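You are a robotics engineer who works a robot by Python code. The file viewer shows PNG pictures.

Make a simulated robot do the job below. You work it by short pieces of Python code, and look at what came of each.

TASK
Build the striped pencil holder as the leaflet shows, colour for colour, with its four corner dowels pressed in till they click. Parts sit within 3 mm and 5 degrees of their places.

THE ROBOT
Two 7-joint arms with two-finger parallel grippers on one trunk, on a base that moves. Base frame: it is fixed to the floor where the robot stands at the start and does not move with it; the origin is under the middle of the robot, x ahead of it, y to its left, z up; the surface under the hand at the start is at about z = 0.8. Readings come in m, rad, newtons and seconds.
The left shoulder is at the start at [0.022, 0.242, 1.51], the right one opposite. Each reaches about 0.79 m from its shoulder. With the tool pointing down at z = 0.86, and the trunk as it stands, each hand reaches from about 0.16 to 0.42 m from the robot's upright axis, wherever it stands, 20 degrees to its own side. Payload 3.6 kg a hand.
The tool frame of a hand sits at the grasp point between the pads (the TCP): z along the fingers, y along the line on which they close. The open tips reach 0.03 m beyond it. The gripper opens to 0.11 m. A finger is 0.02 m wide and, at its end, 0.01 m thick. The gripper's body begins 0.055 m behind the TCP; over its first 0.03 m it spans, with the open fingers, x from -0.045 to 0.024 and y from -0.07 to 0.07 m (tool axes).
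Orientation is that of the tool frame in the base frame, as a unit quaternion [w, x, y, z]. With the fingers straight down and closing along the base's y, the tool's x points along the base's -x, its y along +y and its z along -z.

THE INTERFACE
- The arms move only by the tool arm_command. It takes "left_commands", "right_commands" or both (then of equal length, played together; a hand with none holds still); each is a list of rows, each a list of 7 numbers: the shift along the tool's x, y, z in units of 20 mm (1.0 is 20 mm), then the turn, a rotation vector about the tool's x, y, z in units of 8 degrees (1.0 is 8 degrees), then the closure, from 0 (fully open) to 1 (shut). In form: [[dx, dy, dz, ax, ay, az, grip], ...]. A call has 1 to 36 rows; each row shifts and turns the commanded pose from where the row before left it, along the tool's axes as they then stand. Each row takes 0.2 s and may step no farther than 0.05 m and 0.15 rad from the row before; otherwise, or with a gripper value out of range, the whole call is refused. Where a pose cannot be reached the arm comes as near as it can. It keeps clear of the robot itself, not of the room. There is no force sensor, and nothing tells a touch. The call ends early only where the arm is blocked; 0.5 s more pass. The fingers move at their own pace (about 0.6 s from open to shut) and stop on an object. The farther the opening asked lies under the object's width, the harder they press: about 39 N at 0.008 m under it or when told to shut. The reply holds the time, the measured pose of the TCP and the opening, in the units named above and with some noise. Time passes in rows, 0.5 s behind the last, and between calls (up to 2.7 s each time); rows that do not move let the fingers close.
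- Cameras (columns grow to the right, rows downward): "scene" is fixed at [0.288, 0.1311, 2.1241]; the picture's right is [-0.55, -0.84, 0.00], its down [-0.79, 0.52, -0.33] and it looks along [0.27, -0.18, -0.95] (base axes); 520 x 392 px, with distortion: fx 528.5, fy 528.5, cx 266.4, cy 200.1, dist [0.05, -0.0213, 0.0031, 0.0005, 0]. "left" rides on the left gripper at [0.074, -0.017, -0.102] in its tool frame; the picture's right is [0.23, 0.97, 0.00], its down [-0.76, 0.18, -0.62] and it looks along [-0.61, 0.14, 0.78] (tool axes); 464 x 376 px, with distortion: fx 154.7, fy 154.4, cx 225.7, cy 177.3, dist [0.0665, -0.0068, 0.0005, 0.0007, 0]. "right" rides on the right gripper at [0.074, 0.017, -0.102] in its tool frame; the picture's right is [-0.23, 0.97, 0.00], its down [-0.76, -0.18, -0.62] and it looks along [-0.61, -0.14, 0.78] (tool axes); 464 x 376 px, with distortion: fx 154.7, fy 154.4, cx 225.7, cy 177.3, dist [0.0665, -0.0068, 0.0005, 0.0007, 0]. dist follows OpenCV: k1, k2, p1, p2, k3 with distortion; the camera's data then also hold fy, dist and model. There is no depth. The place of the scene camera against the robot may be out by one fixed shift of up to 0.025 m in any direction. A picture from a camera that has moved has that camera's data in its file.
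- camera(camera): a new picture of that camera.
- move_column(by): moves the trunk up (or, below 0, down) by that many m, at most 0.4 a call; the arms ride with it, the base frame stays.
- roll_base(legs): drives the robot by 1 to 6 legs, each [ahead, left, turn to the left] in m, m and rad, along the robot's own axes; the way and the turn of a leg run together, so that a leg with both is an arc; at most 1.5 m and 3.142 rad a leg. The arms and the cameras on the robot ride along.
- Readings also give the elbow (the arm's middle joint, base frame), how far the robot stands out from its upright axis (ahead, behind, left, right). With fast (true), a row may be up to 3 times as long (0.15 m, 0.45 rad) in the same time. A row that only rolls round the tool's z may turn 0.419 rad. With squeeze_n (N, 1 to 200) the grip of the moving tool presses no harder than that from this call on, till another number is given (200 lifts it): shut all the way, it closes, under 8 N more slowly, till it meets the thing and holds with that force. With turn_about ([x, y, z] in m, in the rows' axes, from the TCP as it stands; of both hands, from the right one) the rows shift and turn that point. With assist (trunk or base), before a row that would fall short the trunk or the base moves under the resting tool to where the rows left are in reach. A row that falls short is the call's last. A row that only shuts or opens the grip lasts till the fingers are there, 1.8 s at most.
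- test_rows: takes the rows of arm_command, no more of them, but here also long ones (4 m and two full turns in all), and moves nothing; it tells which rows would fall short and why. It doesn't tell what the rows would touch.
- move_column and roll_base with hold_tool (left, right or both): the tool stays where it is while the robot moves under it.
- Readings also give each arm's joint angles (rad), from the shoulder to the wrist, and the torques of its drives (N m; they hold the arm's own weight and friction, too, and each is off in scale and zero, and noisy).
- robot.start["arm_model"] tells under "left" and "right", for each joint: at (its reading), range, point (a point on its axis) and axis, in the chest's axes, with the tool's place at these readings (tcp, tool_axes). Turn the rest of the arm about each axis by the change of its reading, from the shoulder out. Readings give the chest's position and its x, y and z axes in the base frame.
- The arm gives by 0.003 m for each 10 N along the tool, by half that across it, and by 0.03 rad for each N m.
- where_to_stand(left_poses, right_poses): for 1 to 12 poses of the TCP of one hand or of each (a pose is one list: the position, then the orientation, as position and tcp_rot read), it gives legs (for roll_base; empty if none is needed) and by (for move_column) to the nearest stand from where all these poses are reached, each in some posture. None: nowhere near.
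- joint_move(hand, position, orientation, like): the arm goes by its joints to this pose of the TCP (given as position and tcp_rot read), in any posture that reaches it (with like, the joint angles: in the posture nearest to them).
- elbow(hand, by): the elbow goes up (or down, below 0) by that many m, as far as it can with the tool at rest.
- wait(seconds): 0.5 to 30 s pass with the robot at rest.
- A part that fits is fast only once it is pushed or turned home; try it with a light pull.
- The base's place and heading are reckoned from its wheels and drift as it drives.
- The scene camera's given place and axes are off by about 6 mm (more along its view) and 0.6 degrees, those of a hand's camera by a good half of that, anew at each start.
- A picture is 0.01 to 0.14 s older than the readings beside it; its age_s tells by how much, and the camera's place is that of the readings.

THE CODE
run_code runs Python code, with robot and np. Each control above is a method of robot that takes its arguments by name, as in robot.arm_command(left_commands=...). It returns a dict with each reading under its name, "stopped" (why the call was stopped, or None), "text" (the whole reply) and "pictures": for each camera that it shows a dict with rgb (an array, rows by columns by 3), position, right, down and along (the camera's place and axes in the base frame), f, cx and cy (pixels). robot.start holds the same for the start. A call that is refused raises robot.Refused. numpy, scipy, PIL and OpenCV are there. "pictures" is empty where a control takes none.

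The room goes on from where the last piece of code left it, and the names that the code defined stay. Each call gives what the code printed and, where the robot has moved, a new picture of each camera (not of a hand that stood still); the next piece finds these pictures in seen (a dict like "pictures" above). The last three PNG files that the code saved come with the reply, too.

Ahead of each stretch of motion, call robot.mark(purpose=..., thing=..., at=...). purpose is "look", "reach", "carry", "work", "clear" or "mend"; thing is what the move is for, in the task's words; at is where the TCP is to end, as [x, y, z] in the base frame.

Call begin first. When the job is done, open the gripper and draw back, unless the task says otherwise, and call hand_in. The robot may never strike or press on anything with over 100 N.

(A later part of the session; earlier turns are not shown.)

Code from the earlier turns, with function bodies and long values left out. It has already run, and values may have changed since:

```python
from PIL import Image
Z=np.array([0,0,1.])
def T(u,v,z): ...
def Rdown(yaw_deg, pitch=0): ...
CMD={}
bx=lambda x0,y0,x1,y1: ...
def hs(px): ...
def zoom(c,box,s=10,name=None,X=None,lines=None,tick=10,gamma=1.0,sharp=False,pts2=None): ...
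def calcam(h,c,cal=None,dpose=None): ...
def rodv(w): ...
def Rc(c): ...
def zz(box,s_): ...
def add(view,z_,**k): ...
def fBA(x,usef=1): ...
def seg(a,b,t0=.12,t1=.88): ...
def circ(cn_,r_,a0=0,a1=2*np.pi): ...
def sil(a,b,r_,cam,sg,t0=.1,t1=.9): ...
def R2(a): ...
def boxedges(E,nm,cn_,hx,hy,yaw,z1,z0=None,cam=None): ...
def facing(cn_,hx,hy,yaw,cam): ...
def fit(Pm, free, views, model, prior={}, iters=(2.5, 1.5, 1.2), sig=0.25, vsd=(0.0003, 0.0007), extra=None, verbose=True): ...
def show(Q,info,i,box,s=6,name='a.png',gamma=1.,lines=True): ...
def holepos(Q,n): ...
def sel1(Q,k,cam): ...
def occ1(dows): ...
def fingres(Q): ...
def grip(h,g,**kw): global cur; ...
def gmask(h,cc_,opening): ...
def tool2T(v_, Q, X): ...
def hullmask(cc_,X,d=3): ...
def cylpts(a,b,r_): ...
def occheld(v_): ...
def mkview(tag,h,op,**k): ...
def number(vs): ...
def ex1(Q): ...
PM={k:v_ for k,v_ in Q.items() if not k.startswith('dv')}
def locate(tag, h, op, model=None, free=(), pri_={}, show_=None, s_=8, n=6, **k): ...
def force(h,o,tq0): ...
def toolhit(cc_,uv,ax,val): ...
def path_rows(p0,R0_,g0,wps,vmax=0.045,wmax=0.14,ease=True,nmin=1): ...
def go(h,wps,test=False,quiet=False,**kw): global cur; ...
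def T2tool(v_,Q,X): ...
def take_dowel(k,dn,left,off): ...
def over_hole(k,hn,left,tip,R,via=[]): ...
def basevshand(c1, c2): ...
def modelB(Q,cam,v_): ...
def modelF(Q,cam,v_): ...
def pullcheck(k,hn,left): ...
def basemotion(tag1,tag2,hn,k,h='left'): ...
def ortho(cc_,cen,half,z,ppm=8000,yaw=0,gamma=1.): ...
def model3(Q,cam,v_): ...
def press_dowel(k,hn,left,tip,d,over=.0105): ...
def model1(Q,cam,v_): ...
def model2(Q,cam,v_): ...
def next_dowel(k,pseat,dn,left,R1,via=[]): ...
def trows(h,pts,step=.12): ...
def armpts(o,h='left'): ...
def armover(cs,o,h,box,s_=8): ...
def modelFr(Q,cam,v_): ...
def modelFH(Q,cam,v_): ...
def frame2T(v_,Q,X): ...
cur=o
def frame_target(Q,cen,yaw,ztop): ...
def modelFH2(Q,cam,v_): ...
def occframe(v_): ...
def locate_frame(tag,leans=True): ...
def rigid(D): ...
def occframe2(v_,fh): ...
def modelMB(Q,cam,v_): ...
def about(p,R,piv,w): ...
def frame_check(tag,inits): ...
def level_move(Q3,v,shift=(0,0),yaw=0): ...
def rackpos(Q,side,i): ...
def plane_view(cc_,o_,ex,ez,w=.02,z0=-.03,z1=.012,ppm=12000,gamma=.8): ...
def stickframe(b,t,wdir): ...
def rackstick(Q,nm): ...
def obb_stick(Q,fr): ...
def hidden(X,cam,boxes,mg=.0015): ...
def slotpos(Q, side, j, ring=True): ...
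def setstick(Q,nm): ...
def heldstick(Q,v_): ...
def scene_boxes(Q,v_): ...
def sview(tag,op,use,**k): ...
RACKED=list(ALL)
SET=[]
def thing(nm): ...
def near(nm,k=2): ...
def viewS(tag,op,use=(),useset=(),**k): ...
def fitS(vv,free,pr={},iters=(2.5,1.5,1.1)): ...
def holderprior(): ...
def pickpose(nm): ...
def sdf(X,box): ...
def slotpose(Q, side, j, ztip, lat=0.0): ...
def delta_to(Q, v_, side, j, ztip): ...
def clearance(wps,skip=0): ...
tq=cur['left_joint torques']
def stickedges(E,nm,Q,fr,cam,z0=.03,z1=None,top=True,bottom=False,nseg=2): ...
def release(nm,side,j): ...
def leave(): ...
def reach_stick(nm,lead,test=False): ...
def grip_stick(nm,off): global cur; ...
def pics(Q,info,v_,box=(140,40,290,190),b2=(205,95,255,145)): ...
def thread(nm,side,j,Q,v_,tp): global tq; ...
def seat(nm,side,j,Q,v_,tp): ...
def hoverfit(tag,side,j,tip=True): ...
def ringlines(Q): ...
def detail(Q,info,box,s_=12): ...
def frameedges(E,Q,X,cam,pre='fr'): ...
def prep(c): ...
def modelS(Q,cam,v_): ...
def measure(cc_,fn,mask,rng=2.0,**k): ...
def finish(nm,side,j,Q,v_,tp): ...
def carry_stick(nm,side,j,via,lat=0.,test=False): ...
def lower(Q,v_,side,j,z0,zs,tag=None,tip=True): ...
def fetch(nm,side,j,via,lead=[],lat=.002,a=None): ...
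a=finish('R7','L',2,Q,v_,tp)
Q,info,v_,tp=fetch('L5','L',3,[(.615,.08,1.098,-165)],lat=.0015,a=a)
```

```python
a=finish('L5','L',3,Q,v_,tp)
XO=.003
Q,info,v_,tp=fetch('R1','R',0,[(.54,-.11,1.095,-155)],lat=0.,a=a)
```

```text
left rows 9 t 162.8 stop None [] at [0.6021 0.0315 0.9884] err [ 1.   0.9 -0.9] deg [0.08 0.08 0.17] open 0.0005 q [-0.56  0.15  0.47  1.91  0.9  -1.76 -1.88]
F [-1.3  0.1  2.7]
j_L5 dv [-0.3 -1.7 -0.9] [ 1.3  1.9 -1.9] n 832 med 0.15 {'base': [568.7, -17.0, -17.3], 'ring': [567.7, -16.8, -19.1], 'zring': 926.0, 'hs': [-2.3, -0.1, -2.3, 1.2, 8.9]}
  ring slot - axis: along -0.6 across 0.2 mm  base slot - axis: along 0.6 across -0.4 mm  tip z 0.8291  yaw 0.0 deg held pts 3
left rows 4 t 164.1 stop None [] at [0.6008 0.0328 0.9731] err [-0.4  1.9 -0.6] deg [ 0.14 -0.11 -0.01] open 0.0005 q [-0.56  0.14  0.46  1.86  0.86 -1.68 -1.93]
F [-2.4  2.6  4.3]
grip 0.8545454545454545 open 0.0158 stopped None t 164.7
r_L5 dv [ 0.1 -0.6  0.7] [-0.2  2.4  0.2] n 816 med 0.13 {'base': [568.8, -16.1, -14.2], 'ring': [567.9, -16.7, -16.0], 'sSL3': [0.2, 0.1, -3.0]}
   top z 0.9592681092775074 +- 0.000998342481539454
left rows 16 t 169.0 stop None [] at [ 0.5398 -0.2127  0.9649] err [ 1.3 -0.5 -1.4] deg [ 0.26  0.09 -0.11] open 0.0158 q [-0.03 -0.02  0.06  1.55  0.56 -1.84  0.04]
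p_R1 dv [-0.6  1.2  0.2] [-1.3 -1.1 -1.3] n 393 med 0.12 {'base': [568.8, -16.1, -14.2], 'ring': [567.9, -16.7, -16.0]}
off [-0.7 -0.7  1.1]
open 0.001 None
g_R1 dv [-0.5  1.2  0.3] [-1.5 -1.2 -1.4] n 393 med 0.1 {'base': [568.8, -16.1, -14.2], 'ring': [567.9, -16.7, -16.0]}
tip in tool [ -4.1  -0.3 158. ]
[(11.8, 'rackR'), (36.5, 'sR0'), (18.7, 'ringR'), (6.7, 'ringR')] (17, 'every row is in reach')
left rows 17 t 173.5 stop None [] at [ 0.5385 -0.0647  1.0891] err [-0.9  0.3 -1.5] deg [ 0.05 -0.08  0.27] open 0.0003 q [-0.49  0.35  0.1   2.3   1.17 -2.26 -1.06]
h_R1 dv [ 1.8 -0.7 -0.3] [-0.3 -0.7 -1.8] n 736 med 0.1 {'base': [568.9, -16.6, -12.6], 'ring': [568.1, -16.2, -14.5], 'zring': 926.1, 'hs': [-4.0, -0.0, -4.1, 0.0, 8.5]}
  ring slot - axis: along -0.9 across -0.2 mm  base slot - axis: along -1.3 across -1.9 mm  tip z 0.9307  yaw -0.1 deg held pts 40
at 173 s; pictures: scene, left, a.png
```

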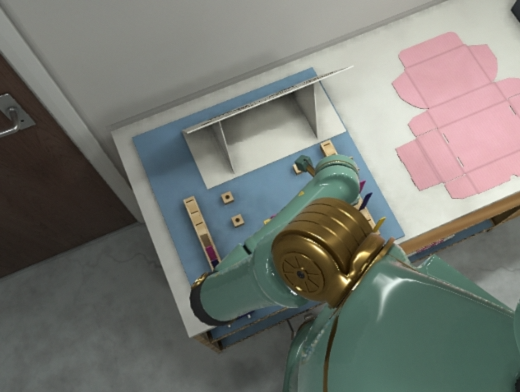

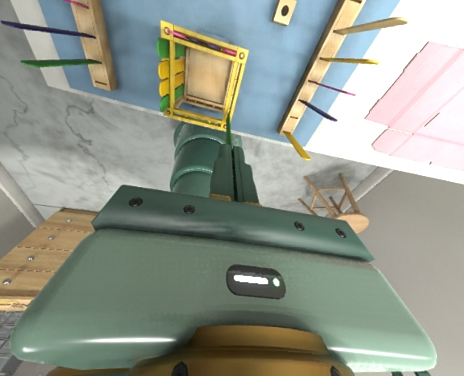

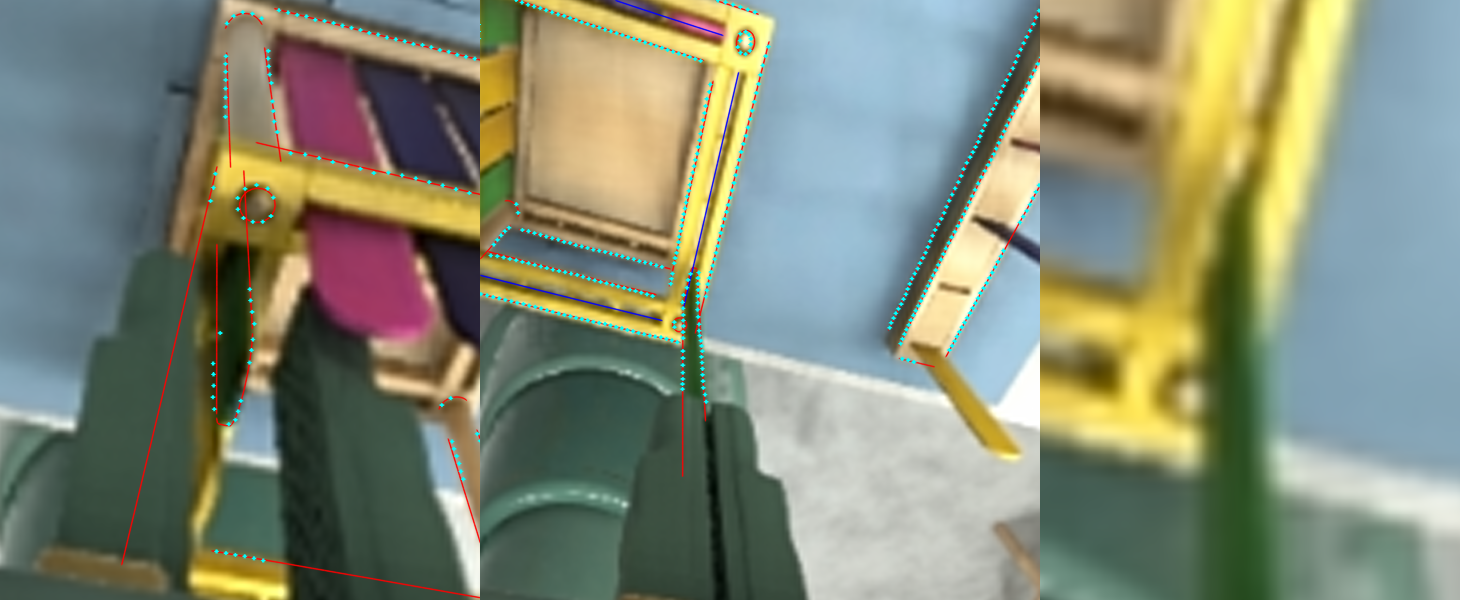

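```python
_gs=grip_stick
def grip_stick(nm,off):
    global cur
    p,R,g=CMD['left'];d=T(off[0],off[1],0) if (abs(off[0])>.0009 or abs(off[1])>.0013) else None
    rows=([] if d is None else path_rows(p,R,g,[(p+d,R,g)]))+[[0,0,0,0,0,0,1]]
    o=robot.arm_command(left_commands=rows);cur=o;CMD['left']=(p if d is None else p+d,R,1);print('open',o['left_opening'],o['stopped'])
    vv=viewS('g_'+nm,.002,use=[]);Q,info=fitS(vv,['base','ring'],holderprior())
    tip=T2tool(vv[0],Q,rackpos(PM,nm[0],int(nm[1]))+[0,0,float(PM['zm'])]);print('tip in tool',np.round(tip*1000,1))
    xt=.5*tip[0]+.5*(-XO+(0 if d is not None else off[1]))
    RACKED.remove(nm);PM['hs']=np.array([xt,0,tip[0],np.clip(tip[1]+.00035,-.001,.0015),tip[2]-PM['sl']]);PM['hs0']=PM['hs'].copy()
def carry_stick(nm,side,j,via,lat=0.,test=False):
    p,R,g=CMD['left'];sg=1 if nm[0]=='R' else -1;ph,Rh=slotpose(PM,side,j,.9325,lat)
    R3=R if side in 'BF' else rodv(Z*np.radians(-14))@R
    wp=[(p+Z*.022,R,1,.011),(p+Z*.036,R,1,.02),(p+T(0,sg*.04,.062),R3,1,.03)]+[(T(*a[:3]),Rdown(a[3]),1,.045) for a in via]+[(ph+Z*.014,Rh,1,.035),(ph,Rh,1,.014)]
    cl=clearance(wp,1);r_=go('left',wp,test=True);print(cl,r_)
    if test or 'every row' not in r_[1] or min(c_[0] for c_ in cl)<2: return None
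    robot.mark(purpose='carry',thing=thing(nm),at=[float(x) for x in ph-Z*.119]);go('left',wp)
    return hoverfit('h_'+nm,side,j)
a=finish('R1','R',0,Q,v_,tp)
Q,info,v_,tp=fetch('R0','R',1,[(.558,-.11,1.095,-155)],a=a)
```

```text
left rows 9 t 175.7 stop None [] at [ 0.5421 -0.0645  0.9873] err [ 0.7 -0.7 -1.5] deg [-0.05 -0.27  0.31] open 0.0003 q [-0.48  0.34  0.    1.95  0.84 -1.74 -1.37]
F [-1.3 -1.3 -0.1]
j_R1 dv [ 0.4  0.5 -0.5] [ 0.7 -0.2 -0.5] n 701 med 0.09 {'base': [568.7, -16.8, -11.9], 'ring': [569.2, -16.3, -5.3], 'zring': 926.1, 'hs': [-3.8, 0.0, -4.0, 0.1, 8.5]}
  ring slot - axis: along 0.1 across 0.1 mm  base slot - axis: along -0.8 across -0.1 mm  tip z 0.8287  yaw -0.1 deg held pts 2
left rows 4 t 177.1 stop None [] at [ 0.5414 -0.0658  0.9718] err [ 0.5 -1.7 -1.8] deg [ 0.23  0.   -0.06] open 0.0003 q [-0.46  0.33 -0.    1.9   0.82 -1.7  -1.42]
F [-0.6 -0.9 -0.1]
grip 0.8545454545454545 open 0.0157 stopped None t 177.6
r_R1 dv [0.5 1.1 0.3] [ 0.1  0.4 -2.3] n 670 med 0.11 {'base': [568.8, -17.1, -12.6], 'ring': [569.1, -16.6, -4.5], 'sSR0': [0.0, -0.0, -0.2]}
   top z 0.9620286875622518 +- 0.001366574249740097
left rows 16 t 181.4 stop None [] at [ 0.5056 -0.2114  0.965 ] err [ 1.   0.1 -1.3] deg [ 0.35  0.03 -0.1 ] open 0.0157 q [-0.08 -0.01 -0.04  1.6   0.57 -1.85  0.15]
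p_R0 dv [-1.   0.9 -0.8] [-1.4  0.7 -1.9] n 370 med 0.1 {'base': [568.8, -17.1, -12.6], 'ring': [569.1, -16.6, -4.5]}
off [-0. -1.  2.]
open 0.0006 None
g_R0 dv [-1.1  0.9 -0.8] [-1.2  0.7 -2. ] n 371 med 0.1 {'base': [568.8, -17.1, -12.6], 'ring': [569.1, -16.6, -4.5]}
tip in tool [ -4.8   0.5 157.2]
[(12.7, 'rackR'), (40.5, 'ringR'), (4.0, 'sSR0'), (4.3, 'sSR0')] (17, 'every row is in reach')
left rows 17 t 185.8 stop None [] at [ 0.5676 -0.065   1.0876] err [ 1.1 -1.  -2. ] deg [-0.04  0.25 -0.18] open 0.0006 q [-0.47  0.45  0.15  2.24  1.25 -2.2  -1.1 ]
h_R0 dv [ 0.  -0.1 -0.1] [1.2 0.1 0. ] n 743 med 0.1 {'base': [569.0, -16.5, -15.5], 'ring': [568.8, -16.6, -2.6], 'zring': 926.1, 'hs': [-4.6, -0.1, -4.9, 0.1, 7.7]}
  ring slot - axis: along -2.6 across 0.3 mm  base slot - axis: along -1.9 across 0.4 mm  tip z 0.9304  yaw 0.0 deg held pts 37
at 186 s; pictures: scene, left, a.png
```

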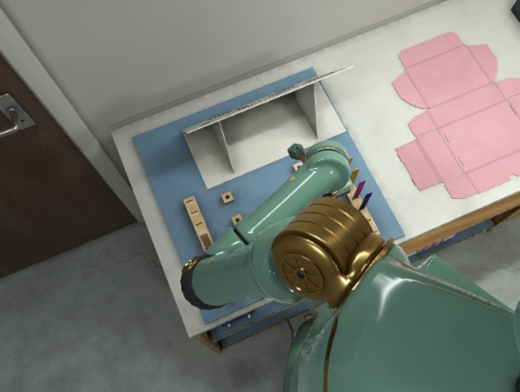

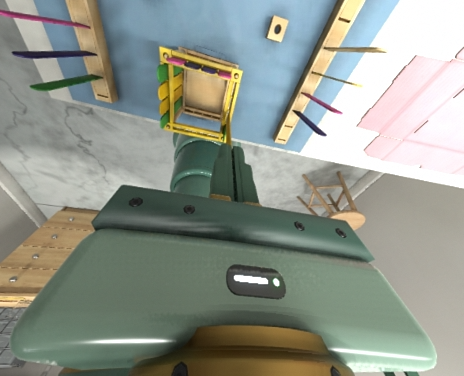

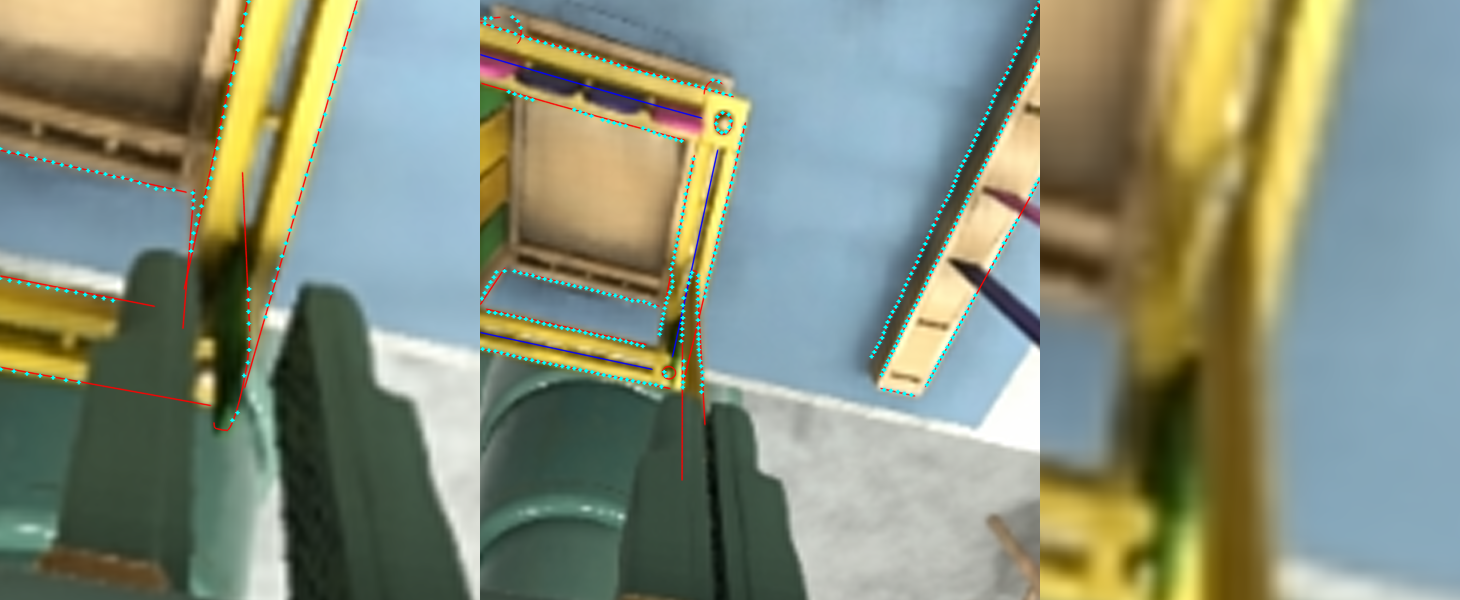

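```python
a=finish('R0','R',1,Q,v_,tp)
Q,info,v_,tp=fetch('R4','R',2,[(.60,-.11,1.095,-155)],a=a)
```

```text
left rows 9 t 188.1 stop None [] at [ 0.5619 -0.0638  0.9877] err [ 0.2 -0.6 -0.6] deg [ 0.37  0.2  -0.14] open 0.0006 q [-0.45  0.38  0.03  1.92  0.89 -1.75 -1.4 ]
F [ 0.3 -0.2  0.5]
j_R0 dv [ 0.3 -0.4 -1.1] [0.9 0.1 0.1] n 739 med 0.1 {'base': [569.1, -16.4, -16.5], 'ring': [568.8, -16.1, -9.7], 'zring': 926.1, 'hs': [-4.5, -0.0, -4.9, 0.2, 7.7]}
  ring slot - axis: along 0.6 across -0.1 mm  base slot - axis: along 0.5 across -1.0 mm  tip z 0.8294  yaw -0.1 deg held pts 3
left rows 4 t 189.3 stop None [] at [ 0.5629 -0.0634  0.9709] err [ 0.7 -0.3 -1.4] deg [0.2  0.22 0.04] open 0.0006 q [-0.44  0.38  0.01  1.85  0.85 -1.66 -1.44]
F [-2.9  2.6  4.3]
grip 0.8545454545454545 open 0.0159 stopped None t 190.1
r_R0 dv [-0.4 -1.4  0.4] [ 0.1  1.1 -0. ] n 708 med 0.1 {'base': [569.2, -16.3, -15.2], 'ring': [569.0, -16.1, -9.8], 'sSR1': [0.2, -0.2, -0.9]}
   top z 0.9612903676184292 +- 0.0012818521135257888
left rows 16 t 194.3 stop None [] at [ 0.64   -0.2142  0.9647] err [-0.2  0.2 -1.6] deg [ 0.33  0.14 -0.17] open 0.0159 q [ 0.16  0.06  0.27  1.31  0.56 -1.79 -0.19]
p_R4 dv [-0.2  0.4 -0.3] [-1.3 -1.5  1. ] n 442 med 0.12 {'base': [569.2, -16.3, -15.2], 'ring': [569.0, -16.1, -9.8]}
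off [ 0.4 -0.6  1.9]
open 0.0007 None
g_R4 dv [-0.2  0.4 -0.3] [-1.1 -1.3  0.9] n 437 med 0.12 {'base': [569.2, -16.3, -15.2], 'ring': [569.0, -16.1, -9.8]}
tip in tool [ -4.1   0.5 157.3]
[(12.6, 'rackR'), (36.5, 'sR3'), (4.4, 'sSR1'), (4.4, 'sSR1')] (17, 'every row is in reach')
left rows 17 t 198.8 stop None [] at [ 0.5868 -0.0636  1.0882] err [ 2.3  0.  -1.6] deg [0.1  0.39 0.11] open 0.0007 q [-0.38  0.21  0.32  2.2   1.23 -2.39 -1.26]
h_R4 dv [ 0.2 -0.6 -0.4] [ 1.   0.4 -0.5] n 772 med 0.1 {'base': [568.9, -15.8, -17.9], 'ring': [569.0, -16.4, -8.9], 'zring': 926.1, 'hs': [-4.2, -0.1, -4.3, 0.1, 7.7]}
  ring slot - axis: along -3.1 across -0.9 mm  base slot - axis: along -2.8 across -0.8 mm  tip z 0.9306  yaw -0.2 deg held pts 34
at 199 s; pictures: scene, left, a.png
```

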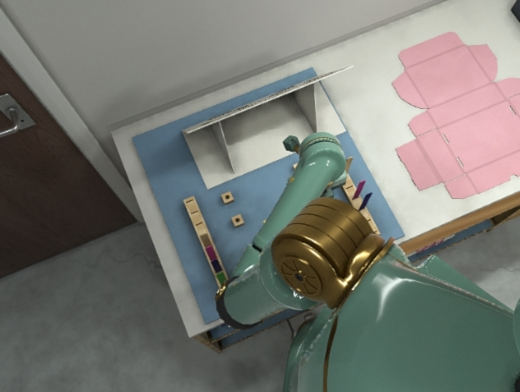

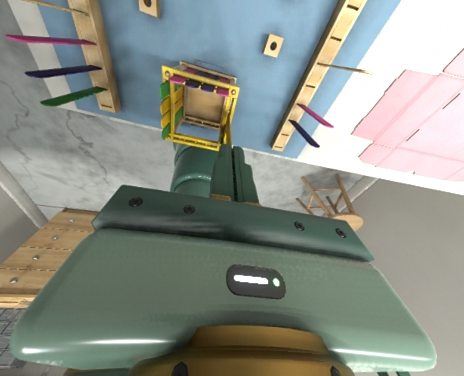

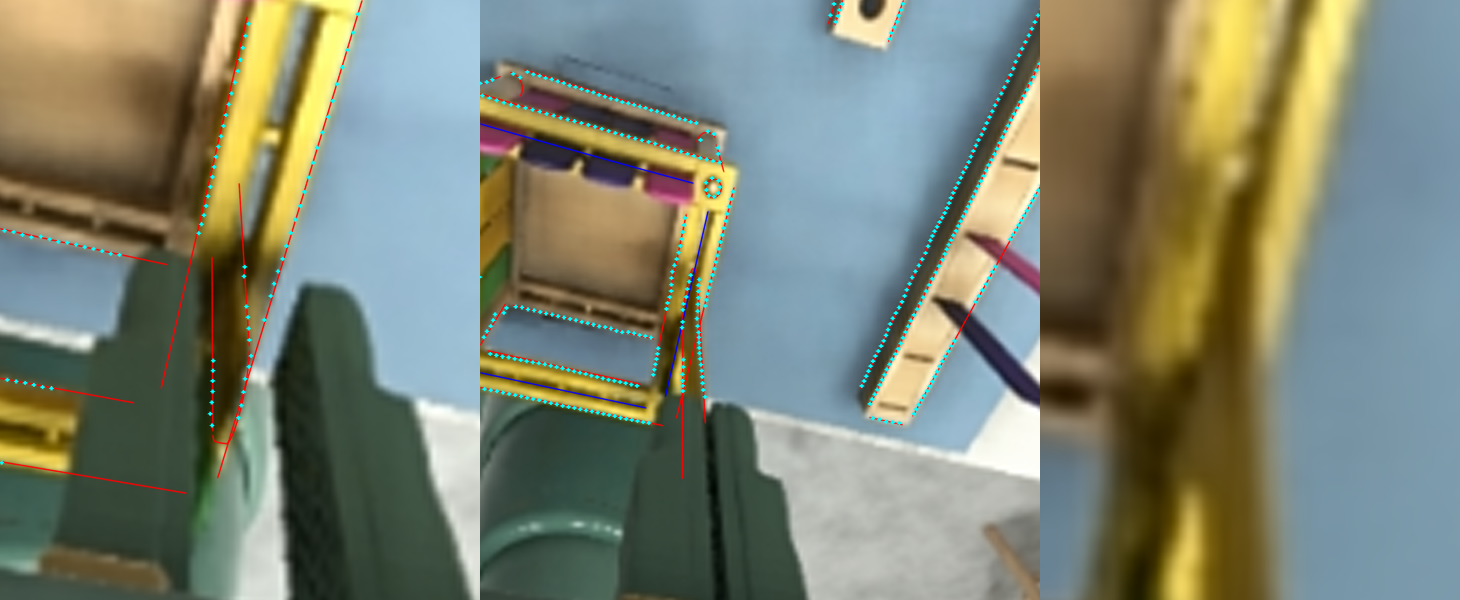

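```python
a=finish('R4','R',2,Q,v_,tp)
XO=.0015
Q,info,v_,tp=fetch('L1','R',3,[(.565,.085,1.138,-135),(.600,-.058,1.138,-178)],lat=.0015,a=a)
```

```text
left rows 9 t 201.0 stop None [] at [ 0.5807 -0.0634  0.9874] err [ 0.9 -0.  -0.8] deg [ 0.1   0.05 -0.11] open 0.0007 q [-0.42  0.23  0.18  1.89  0.85 -1.81 -1.57]
F [-0.3 -2.5 -2.7]
j_R4 dv [-0.3  0.3 -1.2] [2.7 1.1 0.5] n 778 med 0.12 {'base': [568.9, -15.4, -17.2], 'ring': [567.8, -15.3, -18.7], 'zring': 926.0, 'hs': [-3.8, 0.0, -4.2, 0.3, 7.7]}
  ring slot - axis: along 0.0 across -0.3 mm  base slot - axis: along 0.9 across -0.5 mm  tip z 0.8290  yaw 0.2 deg held pts 3
left rows 4 t 202.1 stop None [] at [ 0.5809 -0.0648  0.9713] err [-0.3 -1.1 -1.4] deg [ 0.12 -0.15 -0.24] open 0.0007 q [-0.4   0.24  0.16  1.83  0.82 -1.74 -1.6 ]
F [-1.3 -0.6 -1.6]
grip 0.8545454545454545 open 0.0157 stopped None t 202.7
r_R4 dv [ 1.1  0.  -1.5] [ 0.2  1.2 -1.4] n 768 med 0.1 {'base': [568.9, -15.6, -19.5], 'ring': [567.7, -15.9, -23.1], 'sSR2': [-0.1, 0.2, 0.6]}
   top z 0.9628373841927792 +- 0.0017944396744892551
left rows 16 t 206.4 stop None [] at [0.5479 0.1848 0.9658] err [ 1.9 -0.2 -0.5] deg [ 0.27 -0.08  0.  ] open 0.0157 q [-0.74 -0.16  0.86  1.85  0.9  -1.49 -0.98]
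p_L1 dv [-0.2 -0.7 -0.5] [-1.2  0.9 -1.2] n 327 med 0.12 {'base': [568.9, -15.9, -20.0], 'ring': [567.7, -15.9, -23.1]}
off [-1.7  0.9  1. ]
open 0.0009 None
g_L1 dv [ 0.8 -0.4 -0.2] [-1.5  0.9 -0. ] n 330 med 0.12 {'base': [568.6, -15.6, -18.4], 'ring': [567.7, -15.9, -23.1]}
tip in tool [ -2.8   0.8 158.1]
[(11.7, 'rackL'), (39.6, 'sL2'), (17.7, 'sSL2'), (4.1, 'sSR2'), (3.8, 'sSR2')] (17, 'every row is in reach')
left rows 17 t 212.0 stop None [] at [ 0.5983 -0.0656  1.0882] err [ 0.4 -0.3 -2.4] deg [0.2  0.16 0.05] open 0.0009 q [-0.41  0.41  0.22  2.17  1.26 -2.26 -1.18]
h_L1 dv [ 0.6 -0.3 -0.5] [0.  0.2 0.1] n 841 med 0.09 {'base': [568.7, -15.1, -22.5], 'ring': [567.6, -16.5, -17.9], 'zring': 926.0, 'hs': [-2.3, -0.0, -2.9, 1.3, 8.6]}
  ring slot - axis: along -1.6 across -0.3 mm  base slot - axis: along -2.0 across 0.3 mm  tip z 0.9296  yaw -0.2 deg held pts 40
at 212 s; pictures: scene, left, a.png
```

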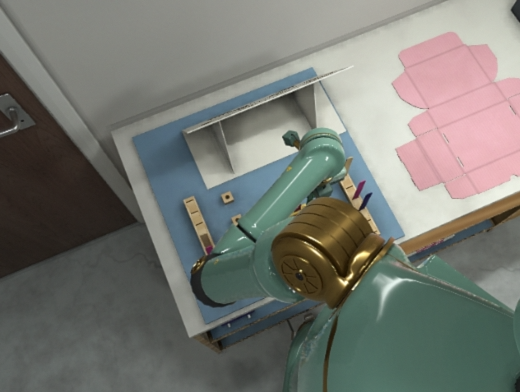

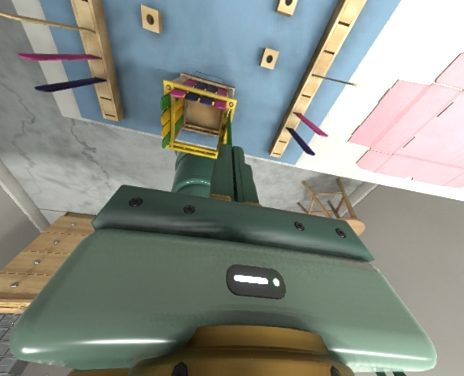

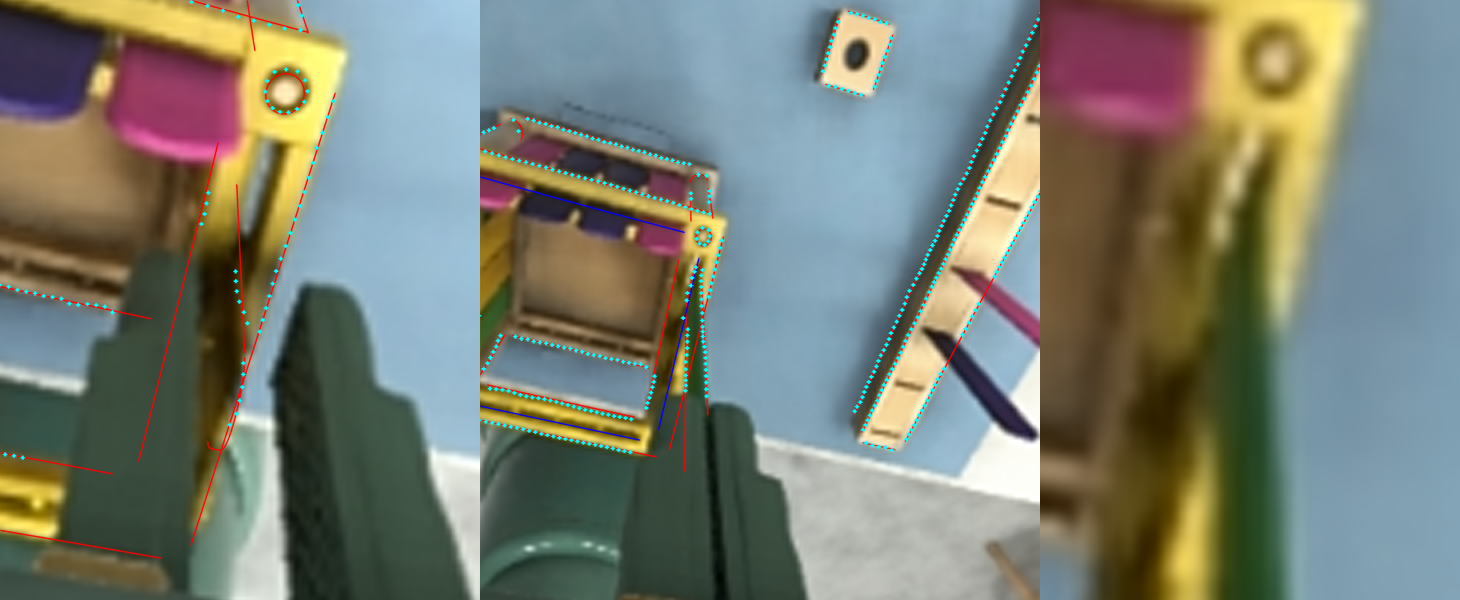

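```python
a=finish('L1','R',3,Q,v_,tp)
print(RACKED.keys() if hasattr(RACKED,'keys') else RACKED, SET.keys() if hasattr(SET,'keys') else SET)
```

```text
left rows 9 t 214.2 stop None [] at [ 0.5989 -0.0626  0.9878] err [ 0.1  0.6 -2.2] deg [ 0.2  -0.05 -0.22] open 0.0009 q [-0.4   0.36  0.13  1.84  0.92 -1.78 -1.52]
F [-0.6 -1.4 -1.8]
j_L1 dv [ 1.4 -1.  -0.8] [ 2.5 -1.   0.1] n 841 med 0.11 {'base': [569.0, -15.6, -17.2], 'ring': [567.6, -15.0, -17.0], 'zring': 925.9, 'hs': [-2.5, -0.1, -3.0, 1.2, 8.6]}
  ring slot - axis: along -1.3 across -0.2 mm  base slot - axis: along -0.6 across -1.0 mm  tip z 0.8290  yaw 0.6 deg held pts 3
left rows 4 t 215.6 stop None [] at [ 0.5991 -0.0636  0.9731] err [-0.1  0.2 -1.5] deg [ 0.13  0.09 -0.27] open 0.0009 q [-0.38  0.36  0.11  1.78  0.9  -1.71 -1.55]
F [-0.9  2.1  3.8]
grip 0.8545454545454545 open 0.0159 stopped None t 216.2
r_L1 dv [0.3 0.4 0.4] [ 2.5  1.4 -0.9] n 810 med 0.09 {'base': [568.4, -14.8, -14.1], 'ring': [567.4, -15.5, -19.8], 'sSR3': [0.4, -0.7, -3.4]}
   top z 0.9588795831916929 +- 0.0011137350642934864
['L2', 'L3', 'L4', 'R2', 'R3', 'R5'] ['SB0', 'SB1', 'SB2', 'SB3', 'SL0', 'SL1', 'SL2', 'SL3', 'SR0', 'SR1', 'SR2', 'SR3']
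at 216 s; pictures: scene, left
```

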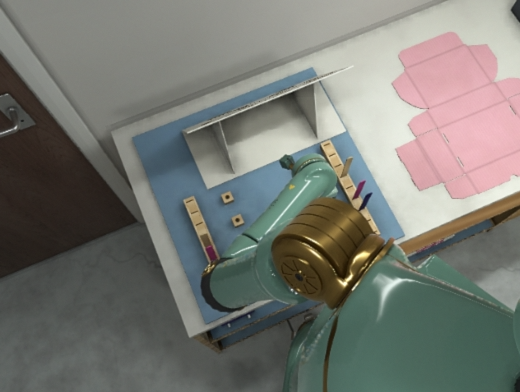

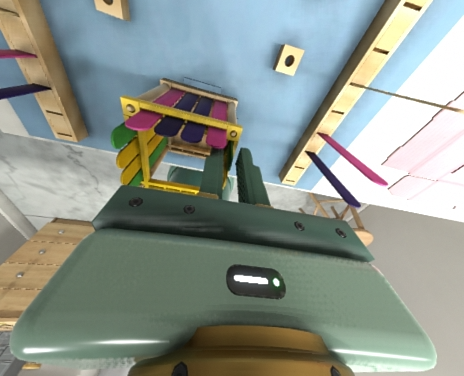

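```python
XO=0.0015
r_=fetch('R3','F',0,[(.50,-.10,1.09,-90),(.495,-.045,1.10,-90)],lat=0.0,a=a)
print(r_ is None)
if r_ is not None: Q,info,v_,tp=r_
```

```text
left rows 16 t 219.9 stop None [] at [ 0.6079 -0.2163  0.963 ] err [ 1.6 -1.2 -3.4] deg [0.07 0.17 0.02] open 0.0159 q [ 0.11 -0.03  0.28  1.4   0.51 -1.81 -0.18]
p_R3 dv [-1.5  1.8  1.7] [-0.7 -0.7 -0.7] n 440 med 0.11 {'base': [568.4, -14.8, -14.1], 'ring': [567.4, -15.5, -19.8]}
off [-0.1 -0.6  1.6]
open 0.0005 None
g_R3 dv [-0.6  1.  -1.2] [-1.1 -1.3 -1.5] n 446 med 0.11 {'base': [568.4, -14.8, -14.1], 'ring': [567.4, -15.5, -19.8]}
tip in tool [ -2.7   1.  158. ]
[(11.9, 'rackR'), (29.0, 'ringF'), (18.2, 'ringR'), (13.0, 'sSR0'), (6.7, 'ringF')] (13, 'every row is in reach')
left rows 13 t 224.4 stop None [] at [ 0.5177 -0.0434  1.0886] err [ 0.5 -0.5 -1.8] deg [0.33 0.1  0.  ] open 0.0005 q [-0.58  0.81 -0.15  2.36  1.14 -1.87  0.76]
h_R3 dv [-0.6  0.3 -0.2] [-0.4 -0.8  0.8] n 460 med 0.15 {'base': [568.4, -14.7, -14.2], 'ring': [567.7, -15.9, -16.2], 'zring': 925.9, 'hs': [-2.5, -0.0, -2.4, 1.3, 8.5]}
  ring slot - axis: along -1.5 across -0.8 mm  base slot - axis: along -1.6 across -0.5 mm  tip z 0.9304  yaw -0.1 deg held pts 39
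False
at 224 s; pictures: scene, left, a.png
```

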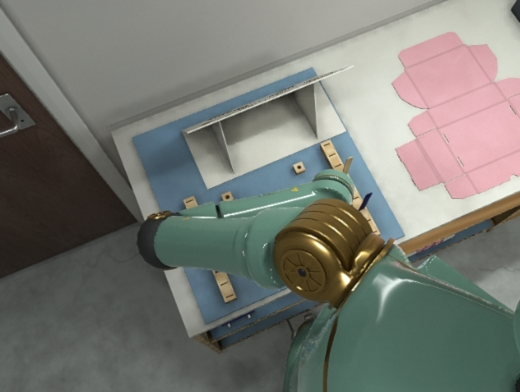

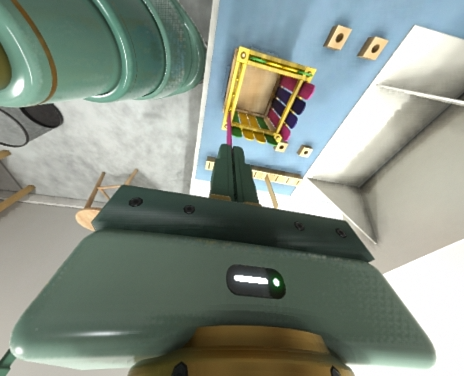

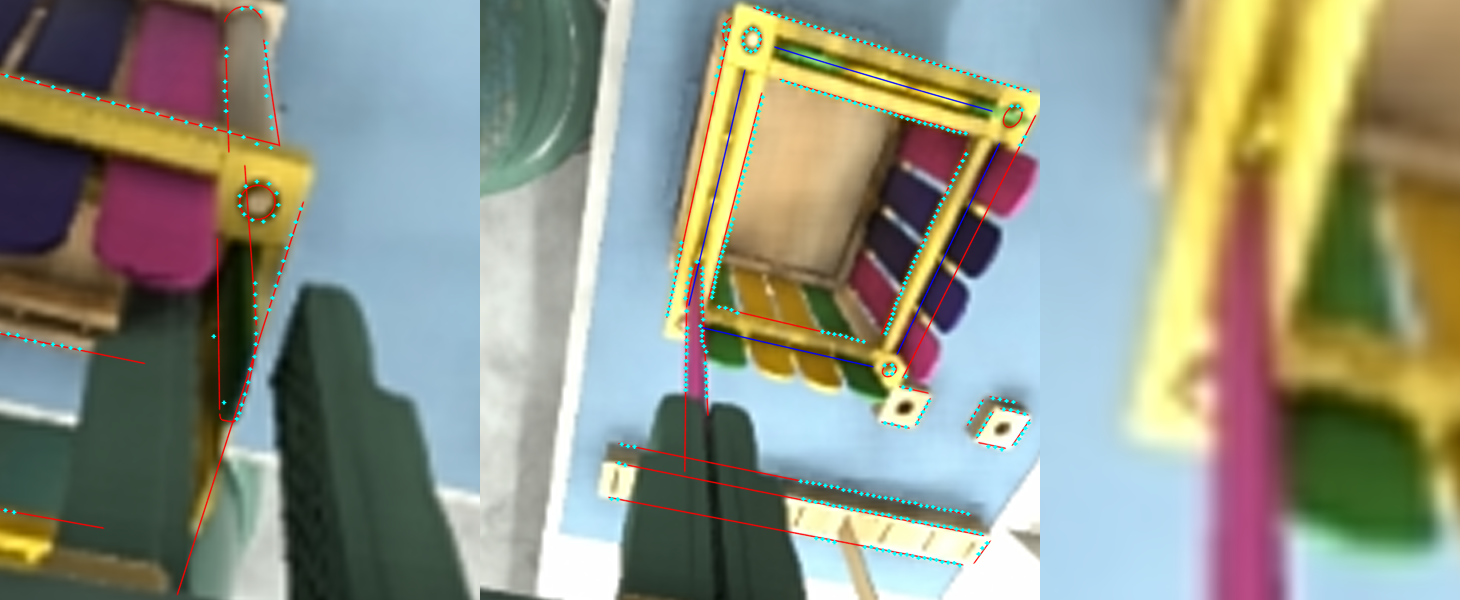

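```python
a=finish('R3','F',0,Q,v_,tp)
```

```text
left rows 9 t 226.5 stop None [] at [ 0.5211 -0.0424  0.9886] err [ 0.7 -1.1 -0.5] deg [0.3  0.04 0.02] open 0.0005 q [-0.52  0.67 -0.26  2.01  0.88 -1.53  0.47]
F [ 0.2 -0.2  0.8]
j_R3 dv [-0.6 -0.3 -0.6] [0.  0.3 0.9] n 508 med 0.09 {'base': [568.1, -16.3, -21.9], 'ring': [568.6, -15.4, -15.7], 'zring': 926.1, 'hs': [-2.4, -0.0, -2.4, 1.3, 8.5]}
  ring slot - axis: along 0.5 across 0.1 mm  base slot - axis: along -0.1 across 0.7 mm  tip z 0.8300  yaw -0.5 deg held pts 5
left rows 4 t 227.8 stop None [] at [ 0.5205 -0.0422  0.9728] err [ 0.8 -0.8  0.2] deg [ 0.14 -0.03 -0.08] open 0.0005 q [-0.5   0.66 -0.29  1.95  0.84 -1.48  0.43]
F [ 1.3 -0.   2.9]
grip 0.8545454545454545 open 0.0155 stopped None t 228.5
r_R3 dv [-1.3  0.4 -1.1] [-0.1  0.4  1.8] n 465 med 0.1 {'base': [568.0, -15.9, -28.1], 'ring': [568.0, -14.9, -25.9], 'sSF0': [-0.4, -0.2, 0.9]}
   top z 0.9631556584520238 +- 0.0011525386381013793
at 229 s; pictures: scene, left
```

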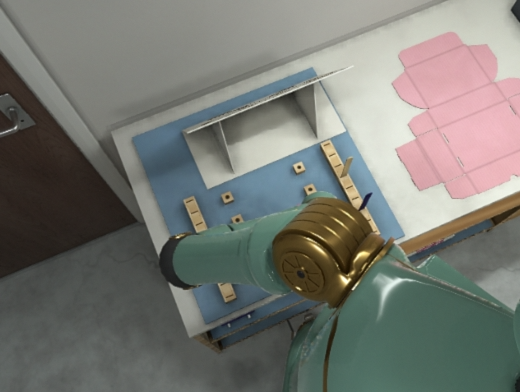

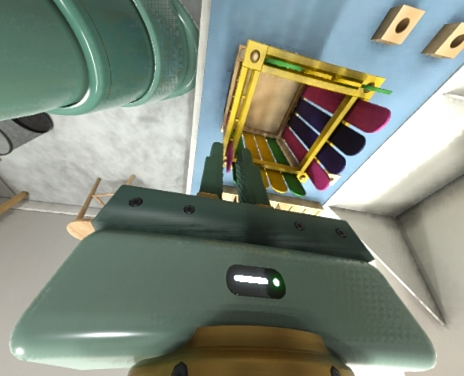

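```python
XO=0.003
r_=fetch('R2','F',1,[(.50,-.10,1.095,-90),(.495,-.023,1.10,-90)],lat=0.0018,a=a)
print(r_ is None)
if r_ is not None: Q,info,v_,tp=r_
```

```text
left rows 8 t 230.6 stop None [] at [ 0.573  -0.215   0.9642] err [ 0.6 -2.1 -2.1] deg [0.12 0.03 0.23] open 0.0155 q [ 0.09  0.44 -0.41  1.49  0.96 -1.69  0.38]
p_R2 dv [0.1 2.6 0.1] [-0.8 -1.3 -0.3] n 439 med 0.12 {'base': [568.0, -15.9, -28.1], 'ring': [568.0, -14.9, -25.9]}
off [-0.7 -0.5  2. ]
open 0.0008 None
g_R2 dv [-0.9  2.   0.2] [-1.  -0.1 -1.6] n 441 med 0.11 {'base': [568.0, -15.9, -28.1], 'ring': [568.0, -14.9, -25.9]}
tip in tool [ -4.4   0.  158. ]
[(11.8, 'rackR'), (33.6, 'ringF'), (19.0, 'ringR'), (3.8, 'sSF0'), (4.1, 'sSF0')] (12, 'every row is in reach')
left rows 12 t 234.1 stop None [] at [ 0.5198 -0.0172  1.0891] err [-0.4 -0.7 -1.4] deg [0.07 0.05 0.17] open 0.0005 q [-0.75  0.8  -0.02  2.4   1.09 -1.77  0.64]
h_R2 dv [0.1 0.4 0.6] [-0.4 -1.   1.9] n 373 med 0.13 {'base': [567.9, -15.2, -30.5], 'ring': [568.3, -15.0, -22.8], 'zring': 925.9, 'hs': [-3.9, 0.0, -4.6, 0.5, 8.5]}
  ring slot - axis: along -1.7 across -0.5 mm  base slot - axis: along -0.6 across 0.1 mm  tip z 0.9317  yaw -0.4 deg held pts 32
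False
at 234 s; pictures: scene, left, a.png
```

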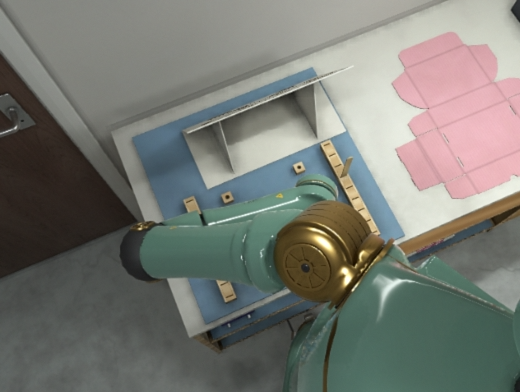

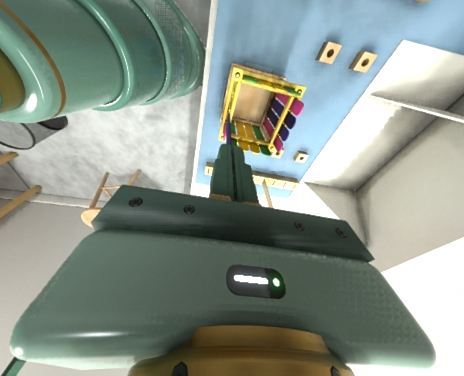

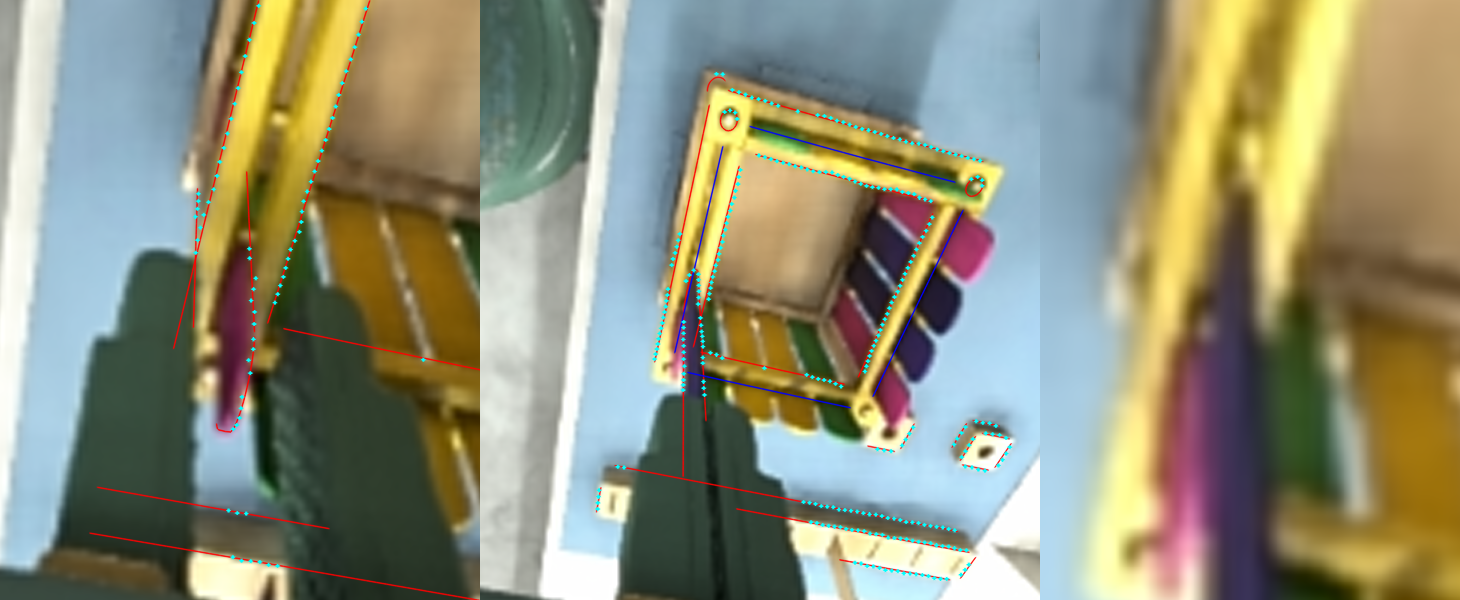

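```python
a=finish('R2','F',1,Q,v_,tp)
```

```text
left rows 9 t 236.3 stop None [] at [ 0.5212 -0.0204  0.987 ] err [ 0.9 -0.9 -0.9] deg [0.22 0.01 0.03] open 0.0005 q [-0.61  0.65 -0.2   2.03  0.84 -1.5   0.39]
F [ 0.1 -0.4  0.3]
j_R2 dv [-0.6  1.1 -0.2] [ 1.2 -0.1  0.5] n 301 med 0.1 {'base': [568.0, -14.8, -27.4], 'ring': [568.9, -14.5, -25.8], 'zring': 926.1, 'hs': [-3.8, 0.1, -4.6, 0.6, 8.5]}
  ring slot - axis: along -0.4 across -0.4 mm  base slot - axis: along -1.0 across 0.5 mm  tip z 0.8286  yaw 0.4 deg held pts 4
left rows 4 t 237.6 stop None [] at [ 0.5211 -0.0198  0.971 ] err [ 1.4  0.2 -1.7] deg [-0.07  0.05  0.05] open 0.0005 q [-0.59  0.64 -0.22  1.97  0.81 -1.44  0.36]
F [0.2 2.1 8. ]
grip 0.8545454545454545 open 0.0158 stopped None t 238.1
r_R2 dv [-0.8  0.6  0.4] [-1.5 -1.1 -0.5] n 321 med 0.09 {'base': [568.3, -14.9, -20.9], 'ring': [568.9, -14.8, -20.6], 'sSF1': [-0.7, -0.1, -0.9]}
   top z 0.9613098916814701 +- 0.0008905241980057564
at 238 s; pictures: scene, left
```

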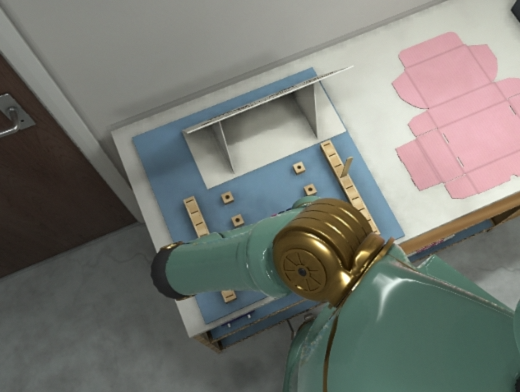

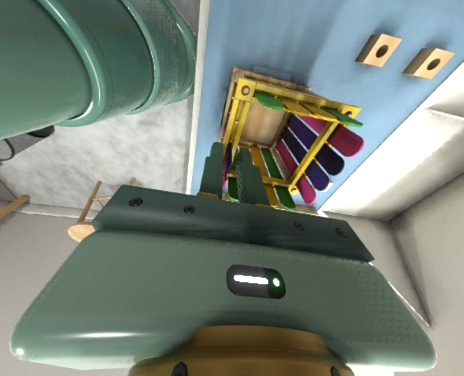

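```python
XO=0.003
r_=fetch('L2','F',2,[(.50,.08,1.095,-90),(.497,-.001,1.10,-90)],lat=0.0018,a=a)
print(r_ is None)
if r_ is not None: Q,info,v_,tp=r_
```

```text
left rows 9 t 240.5 stop None [] at [0.5791 0.1864 0.9659] err [-0.9  0.5 -0.5] deg [0.38 0.17 0.02] open 0.0158 q [-1.02  0.35  0.44  1.78  1.   -1.13 -0.57]
p_L2 dv [ 0.9 -1.5 -1. ] [-0.6 -0.3 -2.8] n 350 med 0.13 {'base': [569.1, -15.7, -23.5], 'ring': [568.9, -14.8, -20.6]}
off [0.  1.  1.4]
open 0.0007 None
g_L2 dv [ 0.4 -1.4 -0.3] [-0.9  0.7 -1.4] n 352 med 0.13 {'base': [568.9, -15.0, -23.4], 'ring': [568.9, -14.8, -20.6]}
tip in tool [ -2.9   1.  158.7]
[(11.1, 'rackL'), (34.2, 'ringF'), (20.3, 'ringL'), (4.2, 'sSF1'), (4.2, 'sSF1')] (12, 'every row is in reach')
left rows 12 t 244.0 stop None [] at [0.5231 0.0023 1.0904] err [ 0.6  1.8 -0.8] deg [ 0.31  0.17 -0.03] open 0.0007 q [-0.68  0.07  0.36  2.4   1.09 -2.22  0.13]
h_L2 dv [ 0.4 -1.  -1.7] [-3.1 -0.  -1.1] n 432 med 0.13 {'base': [568.9, -15.1, -20.3], 'ring': [568.8, -14.8, -24.1], 'zring': 926.0, 'hs': [-2.4, 0.0, -2.9, 1.2, 9.2]}
  ring slot - axis: along -2.8 across 0.3 mm  base slot - axis: along -3.4 across -0.8 mm  tip z 0.9301  yaw 0.1 deg held pts 34
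False
at 244 s; pictures: scene, left, a.png
```

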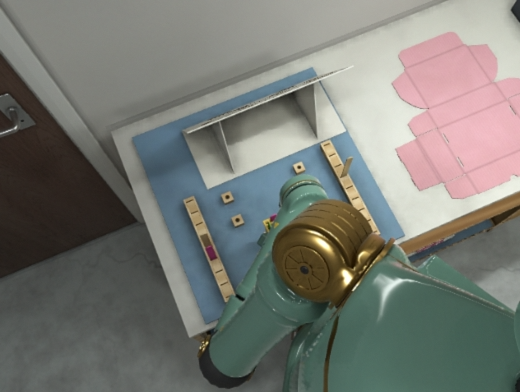

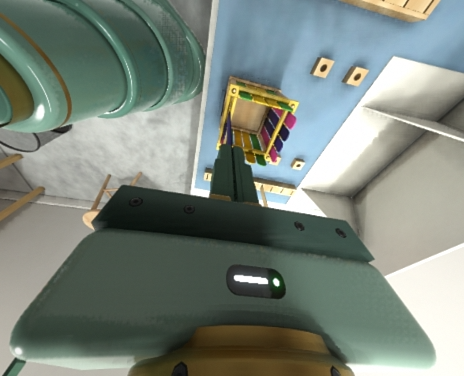

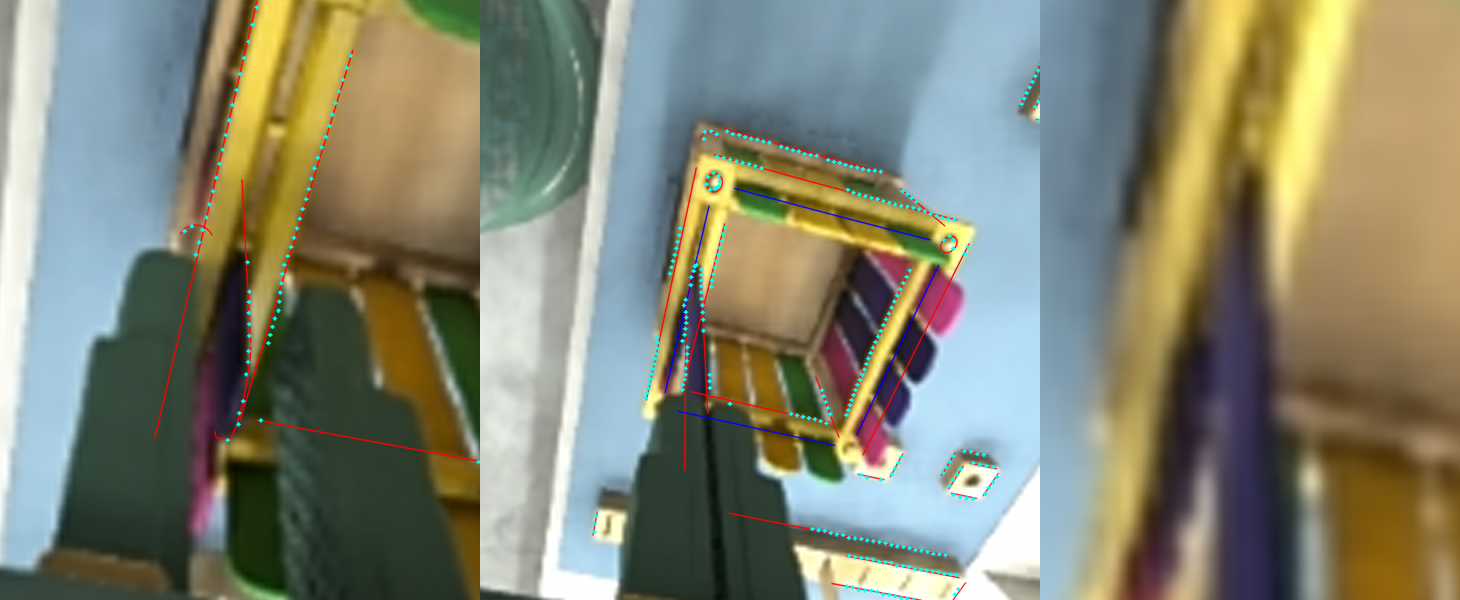

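```python
a=finish('L2','F',2,Q,v_,tp)
```

```text
left rows 9 t 246.1 stop None [] at [ 0.5215 -0.0018  0.9895] err [ 1.1  0.8 -0.6] deg [ 0.09  0.01 -0.16] open 0.0007 q [-0.66  0.11  0.23  2.05  0.75 -1.71 -0.11]
F [-1.9  2.4  5.3]
j_L2 dv [-0.9  0.  -0.4] [-0.1  0.9 -0.8] n 320 med 0.13 {'base': [569.2, -15.3, -24.2], 'ring': [568.6, -15.5, -17.3], 'zring': 925.9, 'hs': [-2.3, 0.0, -2.9, 1.2, 9.2]}
  ring slot - axis: along -0.5 across -0.3 mm  base slot - axis: along 0.2 across -0.8 mm  tip z 0.8304  yaw -0.1 deg held pts 6
left rows 4 t 247.4 stop None [] at [ 0.522  -0.0022  0.9738] err [0.4 0.4 0.5] deg [-0.05  0.09 -0.09] open 0.0007 q [-0.65  0.12  0.22  1.99  0.72 -1.64 -0.13]
F [-3.1  2.1  6.1]
grip 0.8545454545454545 open 0.0155 stopped None t 247.9
r_L2 dv [-0.7  0.6 -1.2] [ 0.5 -0.3  1.3] n 302 med 0.13 {'base': [568.6, -14.9, -22.8], 'ring': [569.2, -15.6, -16.9], 'sSF2': [-0.3, 0.0, -2.5]}
   top z 0.9597819479127816 +- 0.0014110533334574106
at 248 s; pictures: scene, left
```

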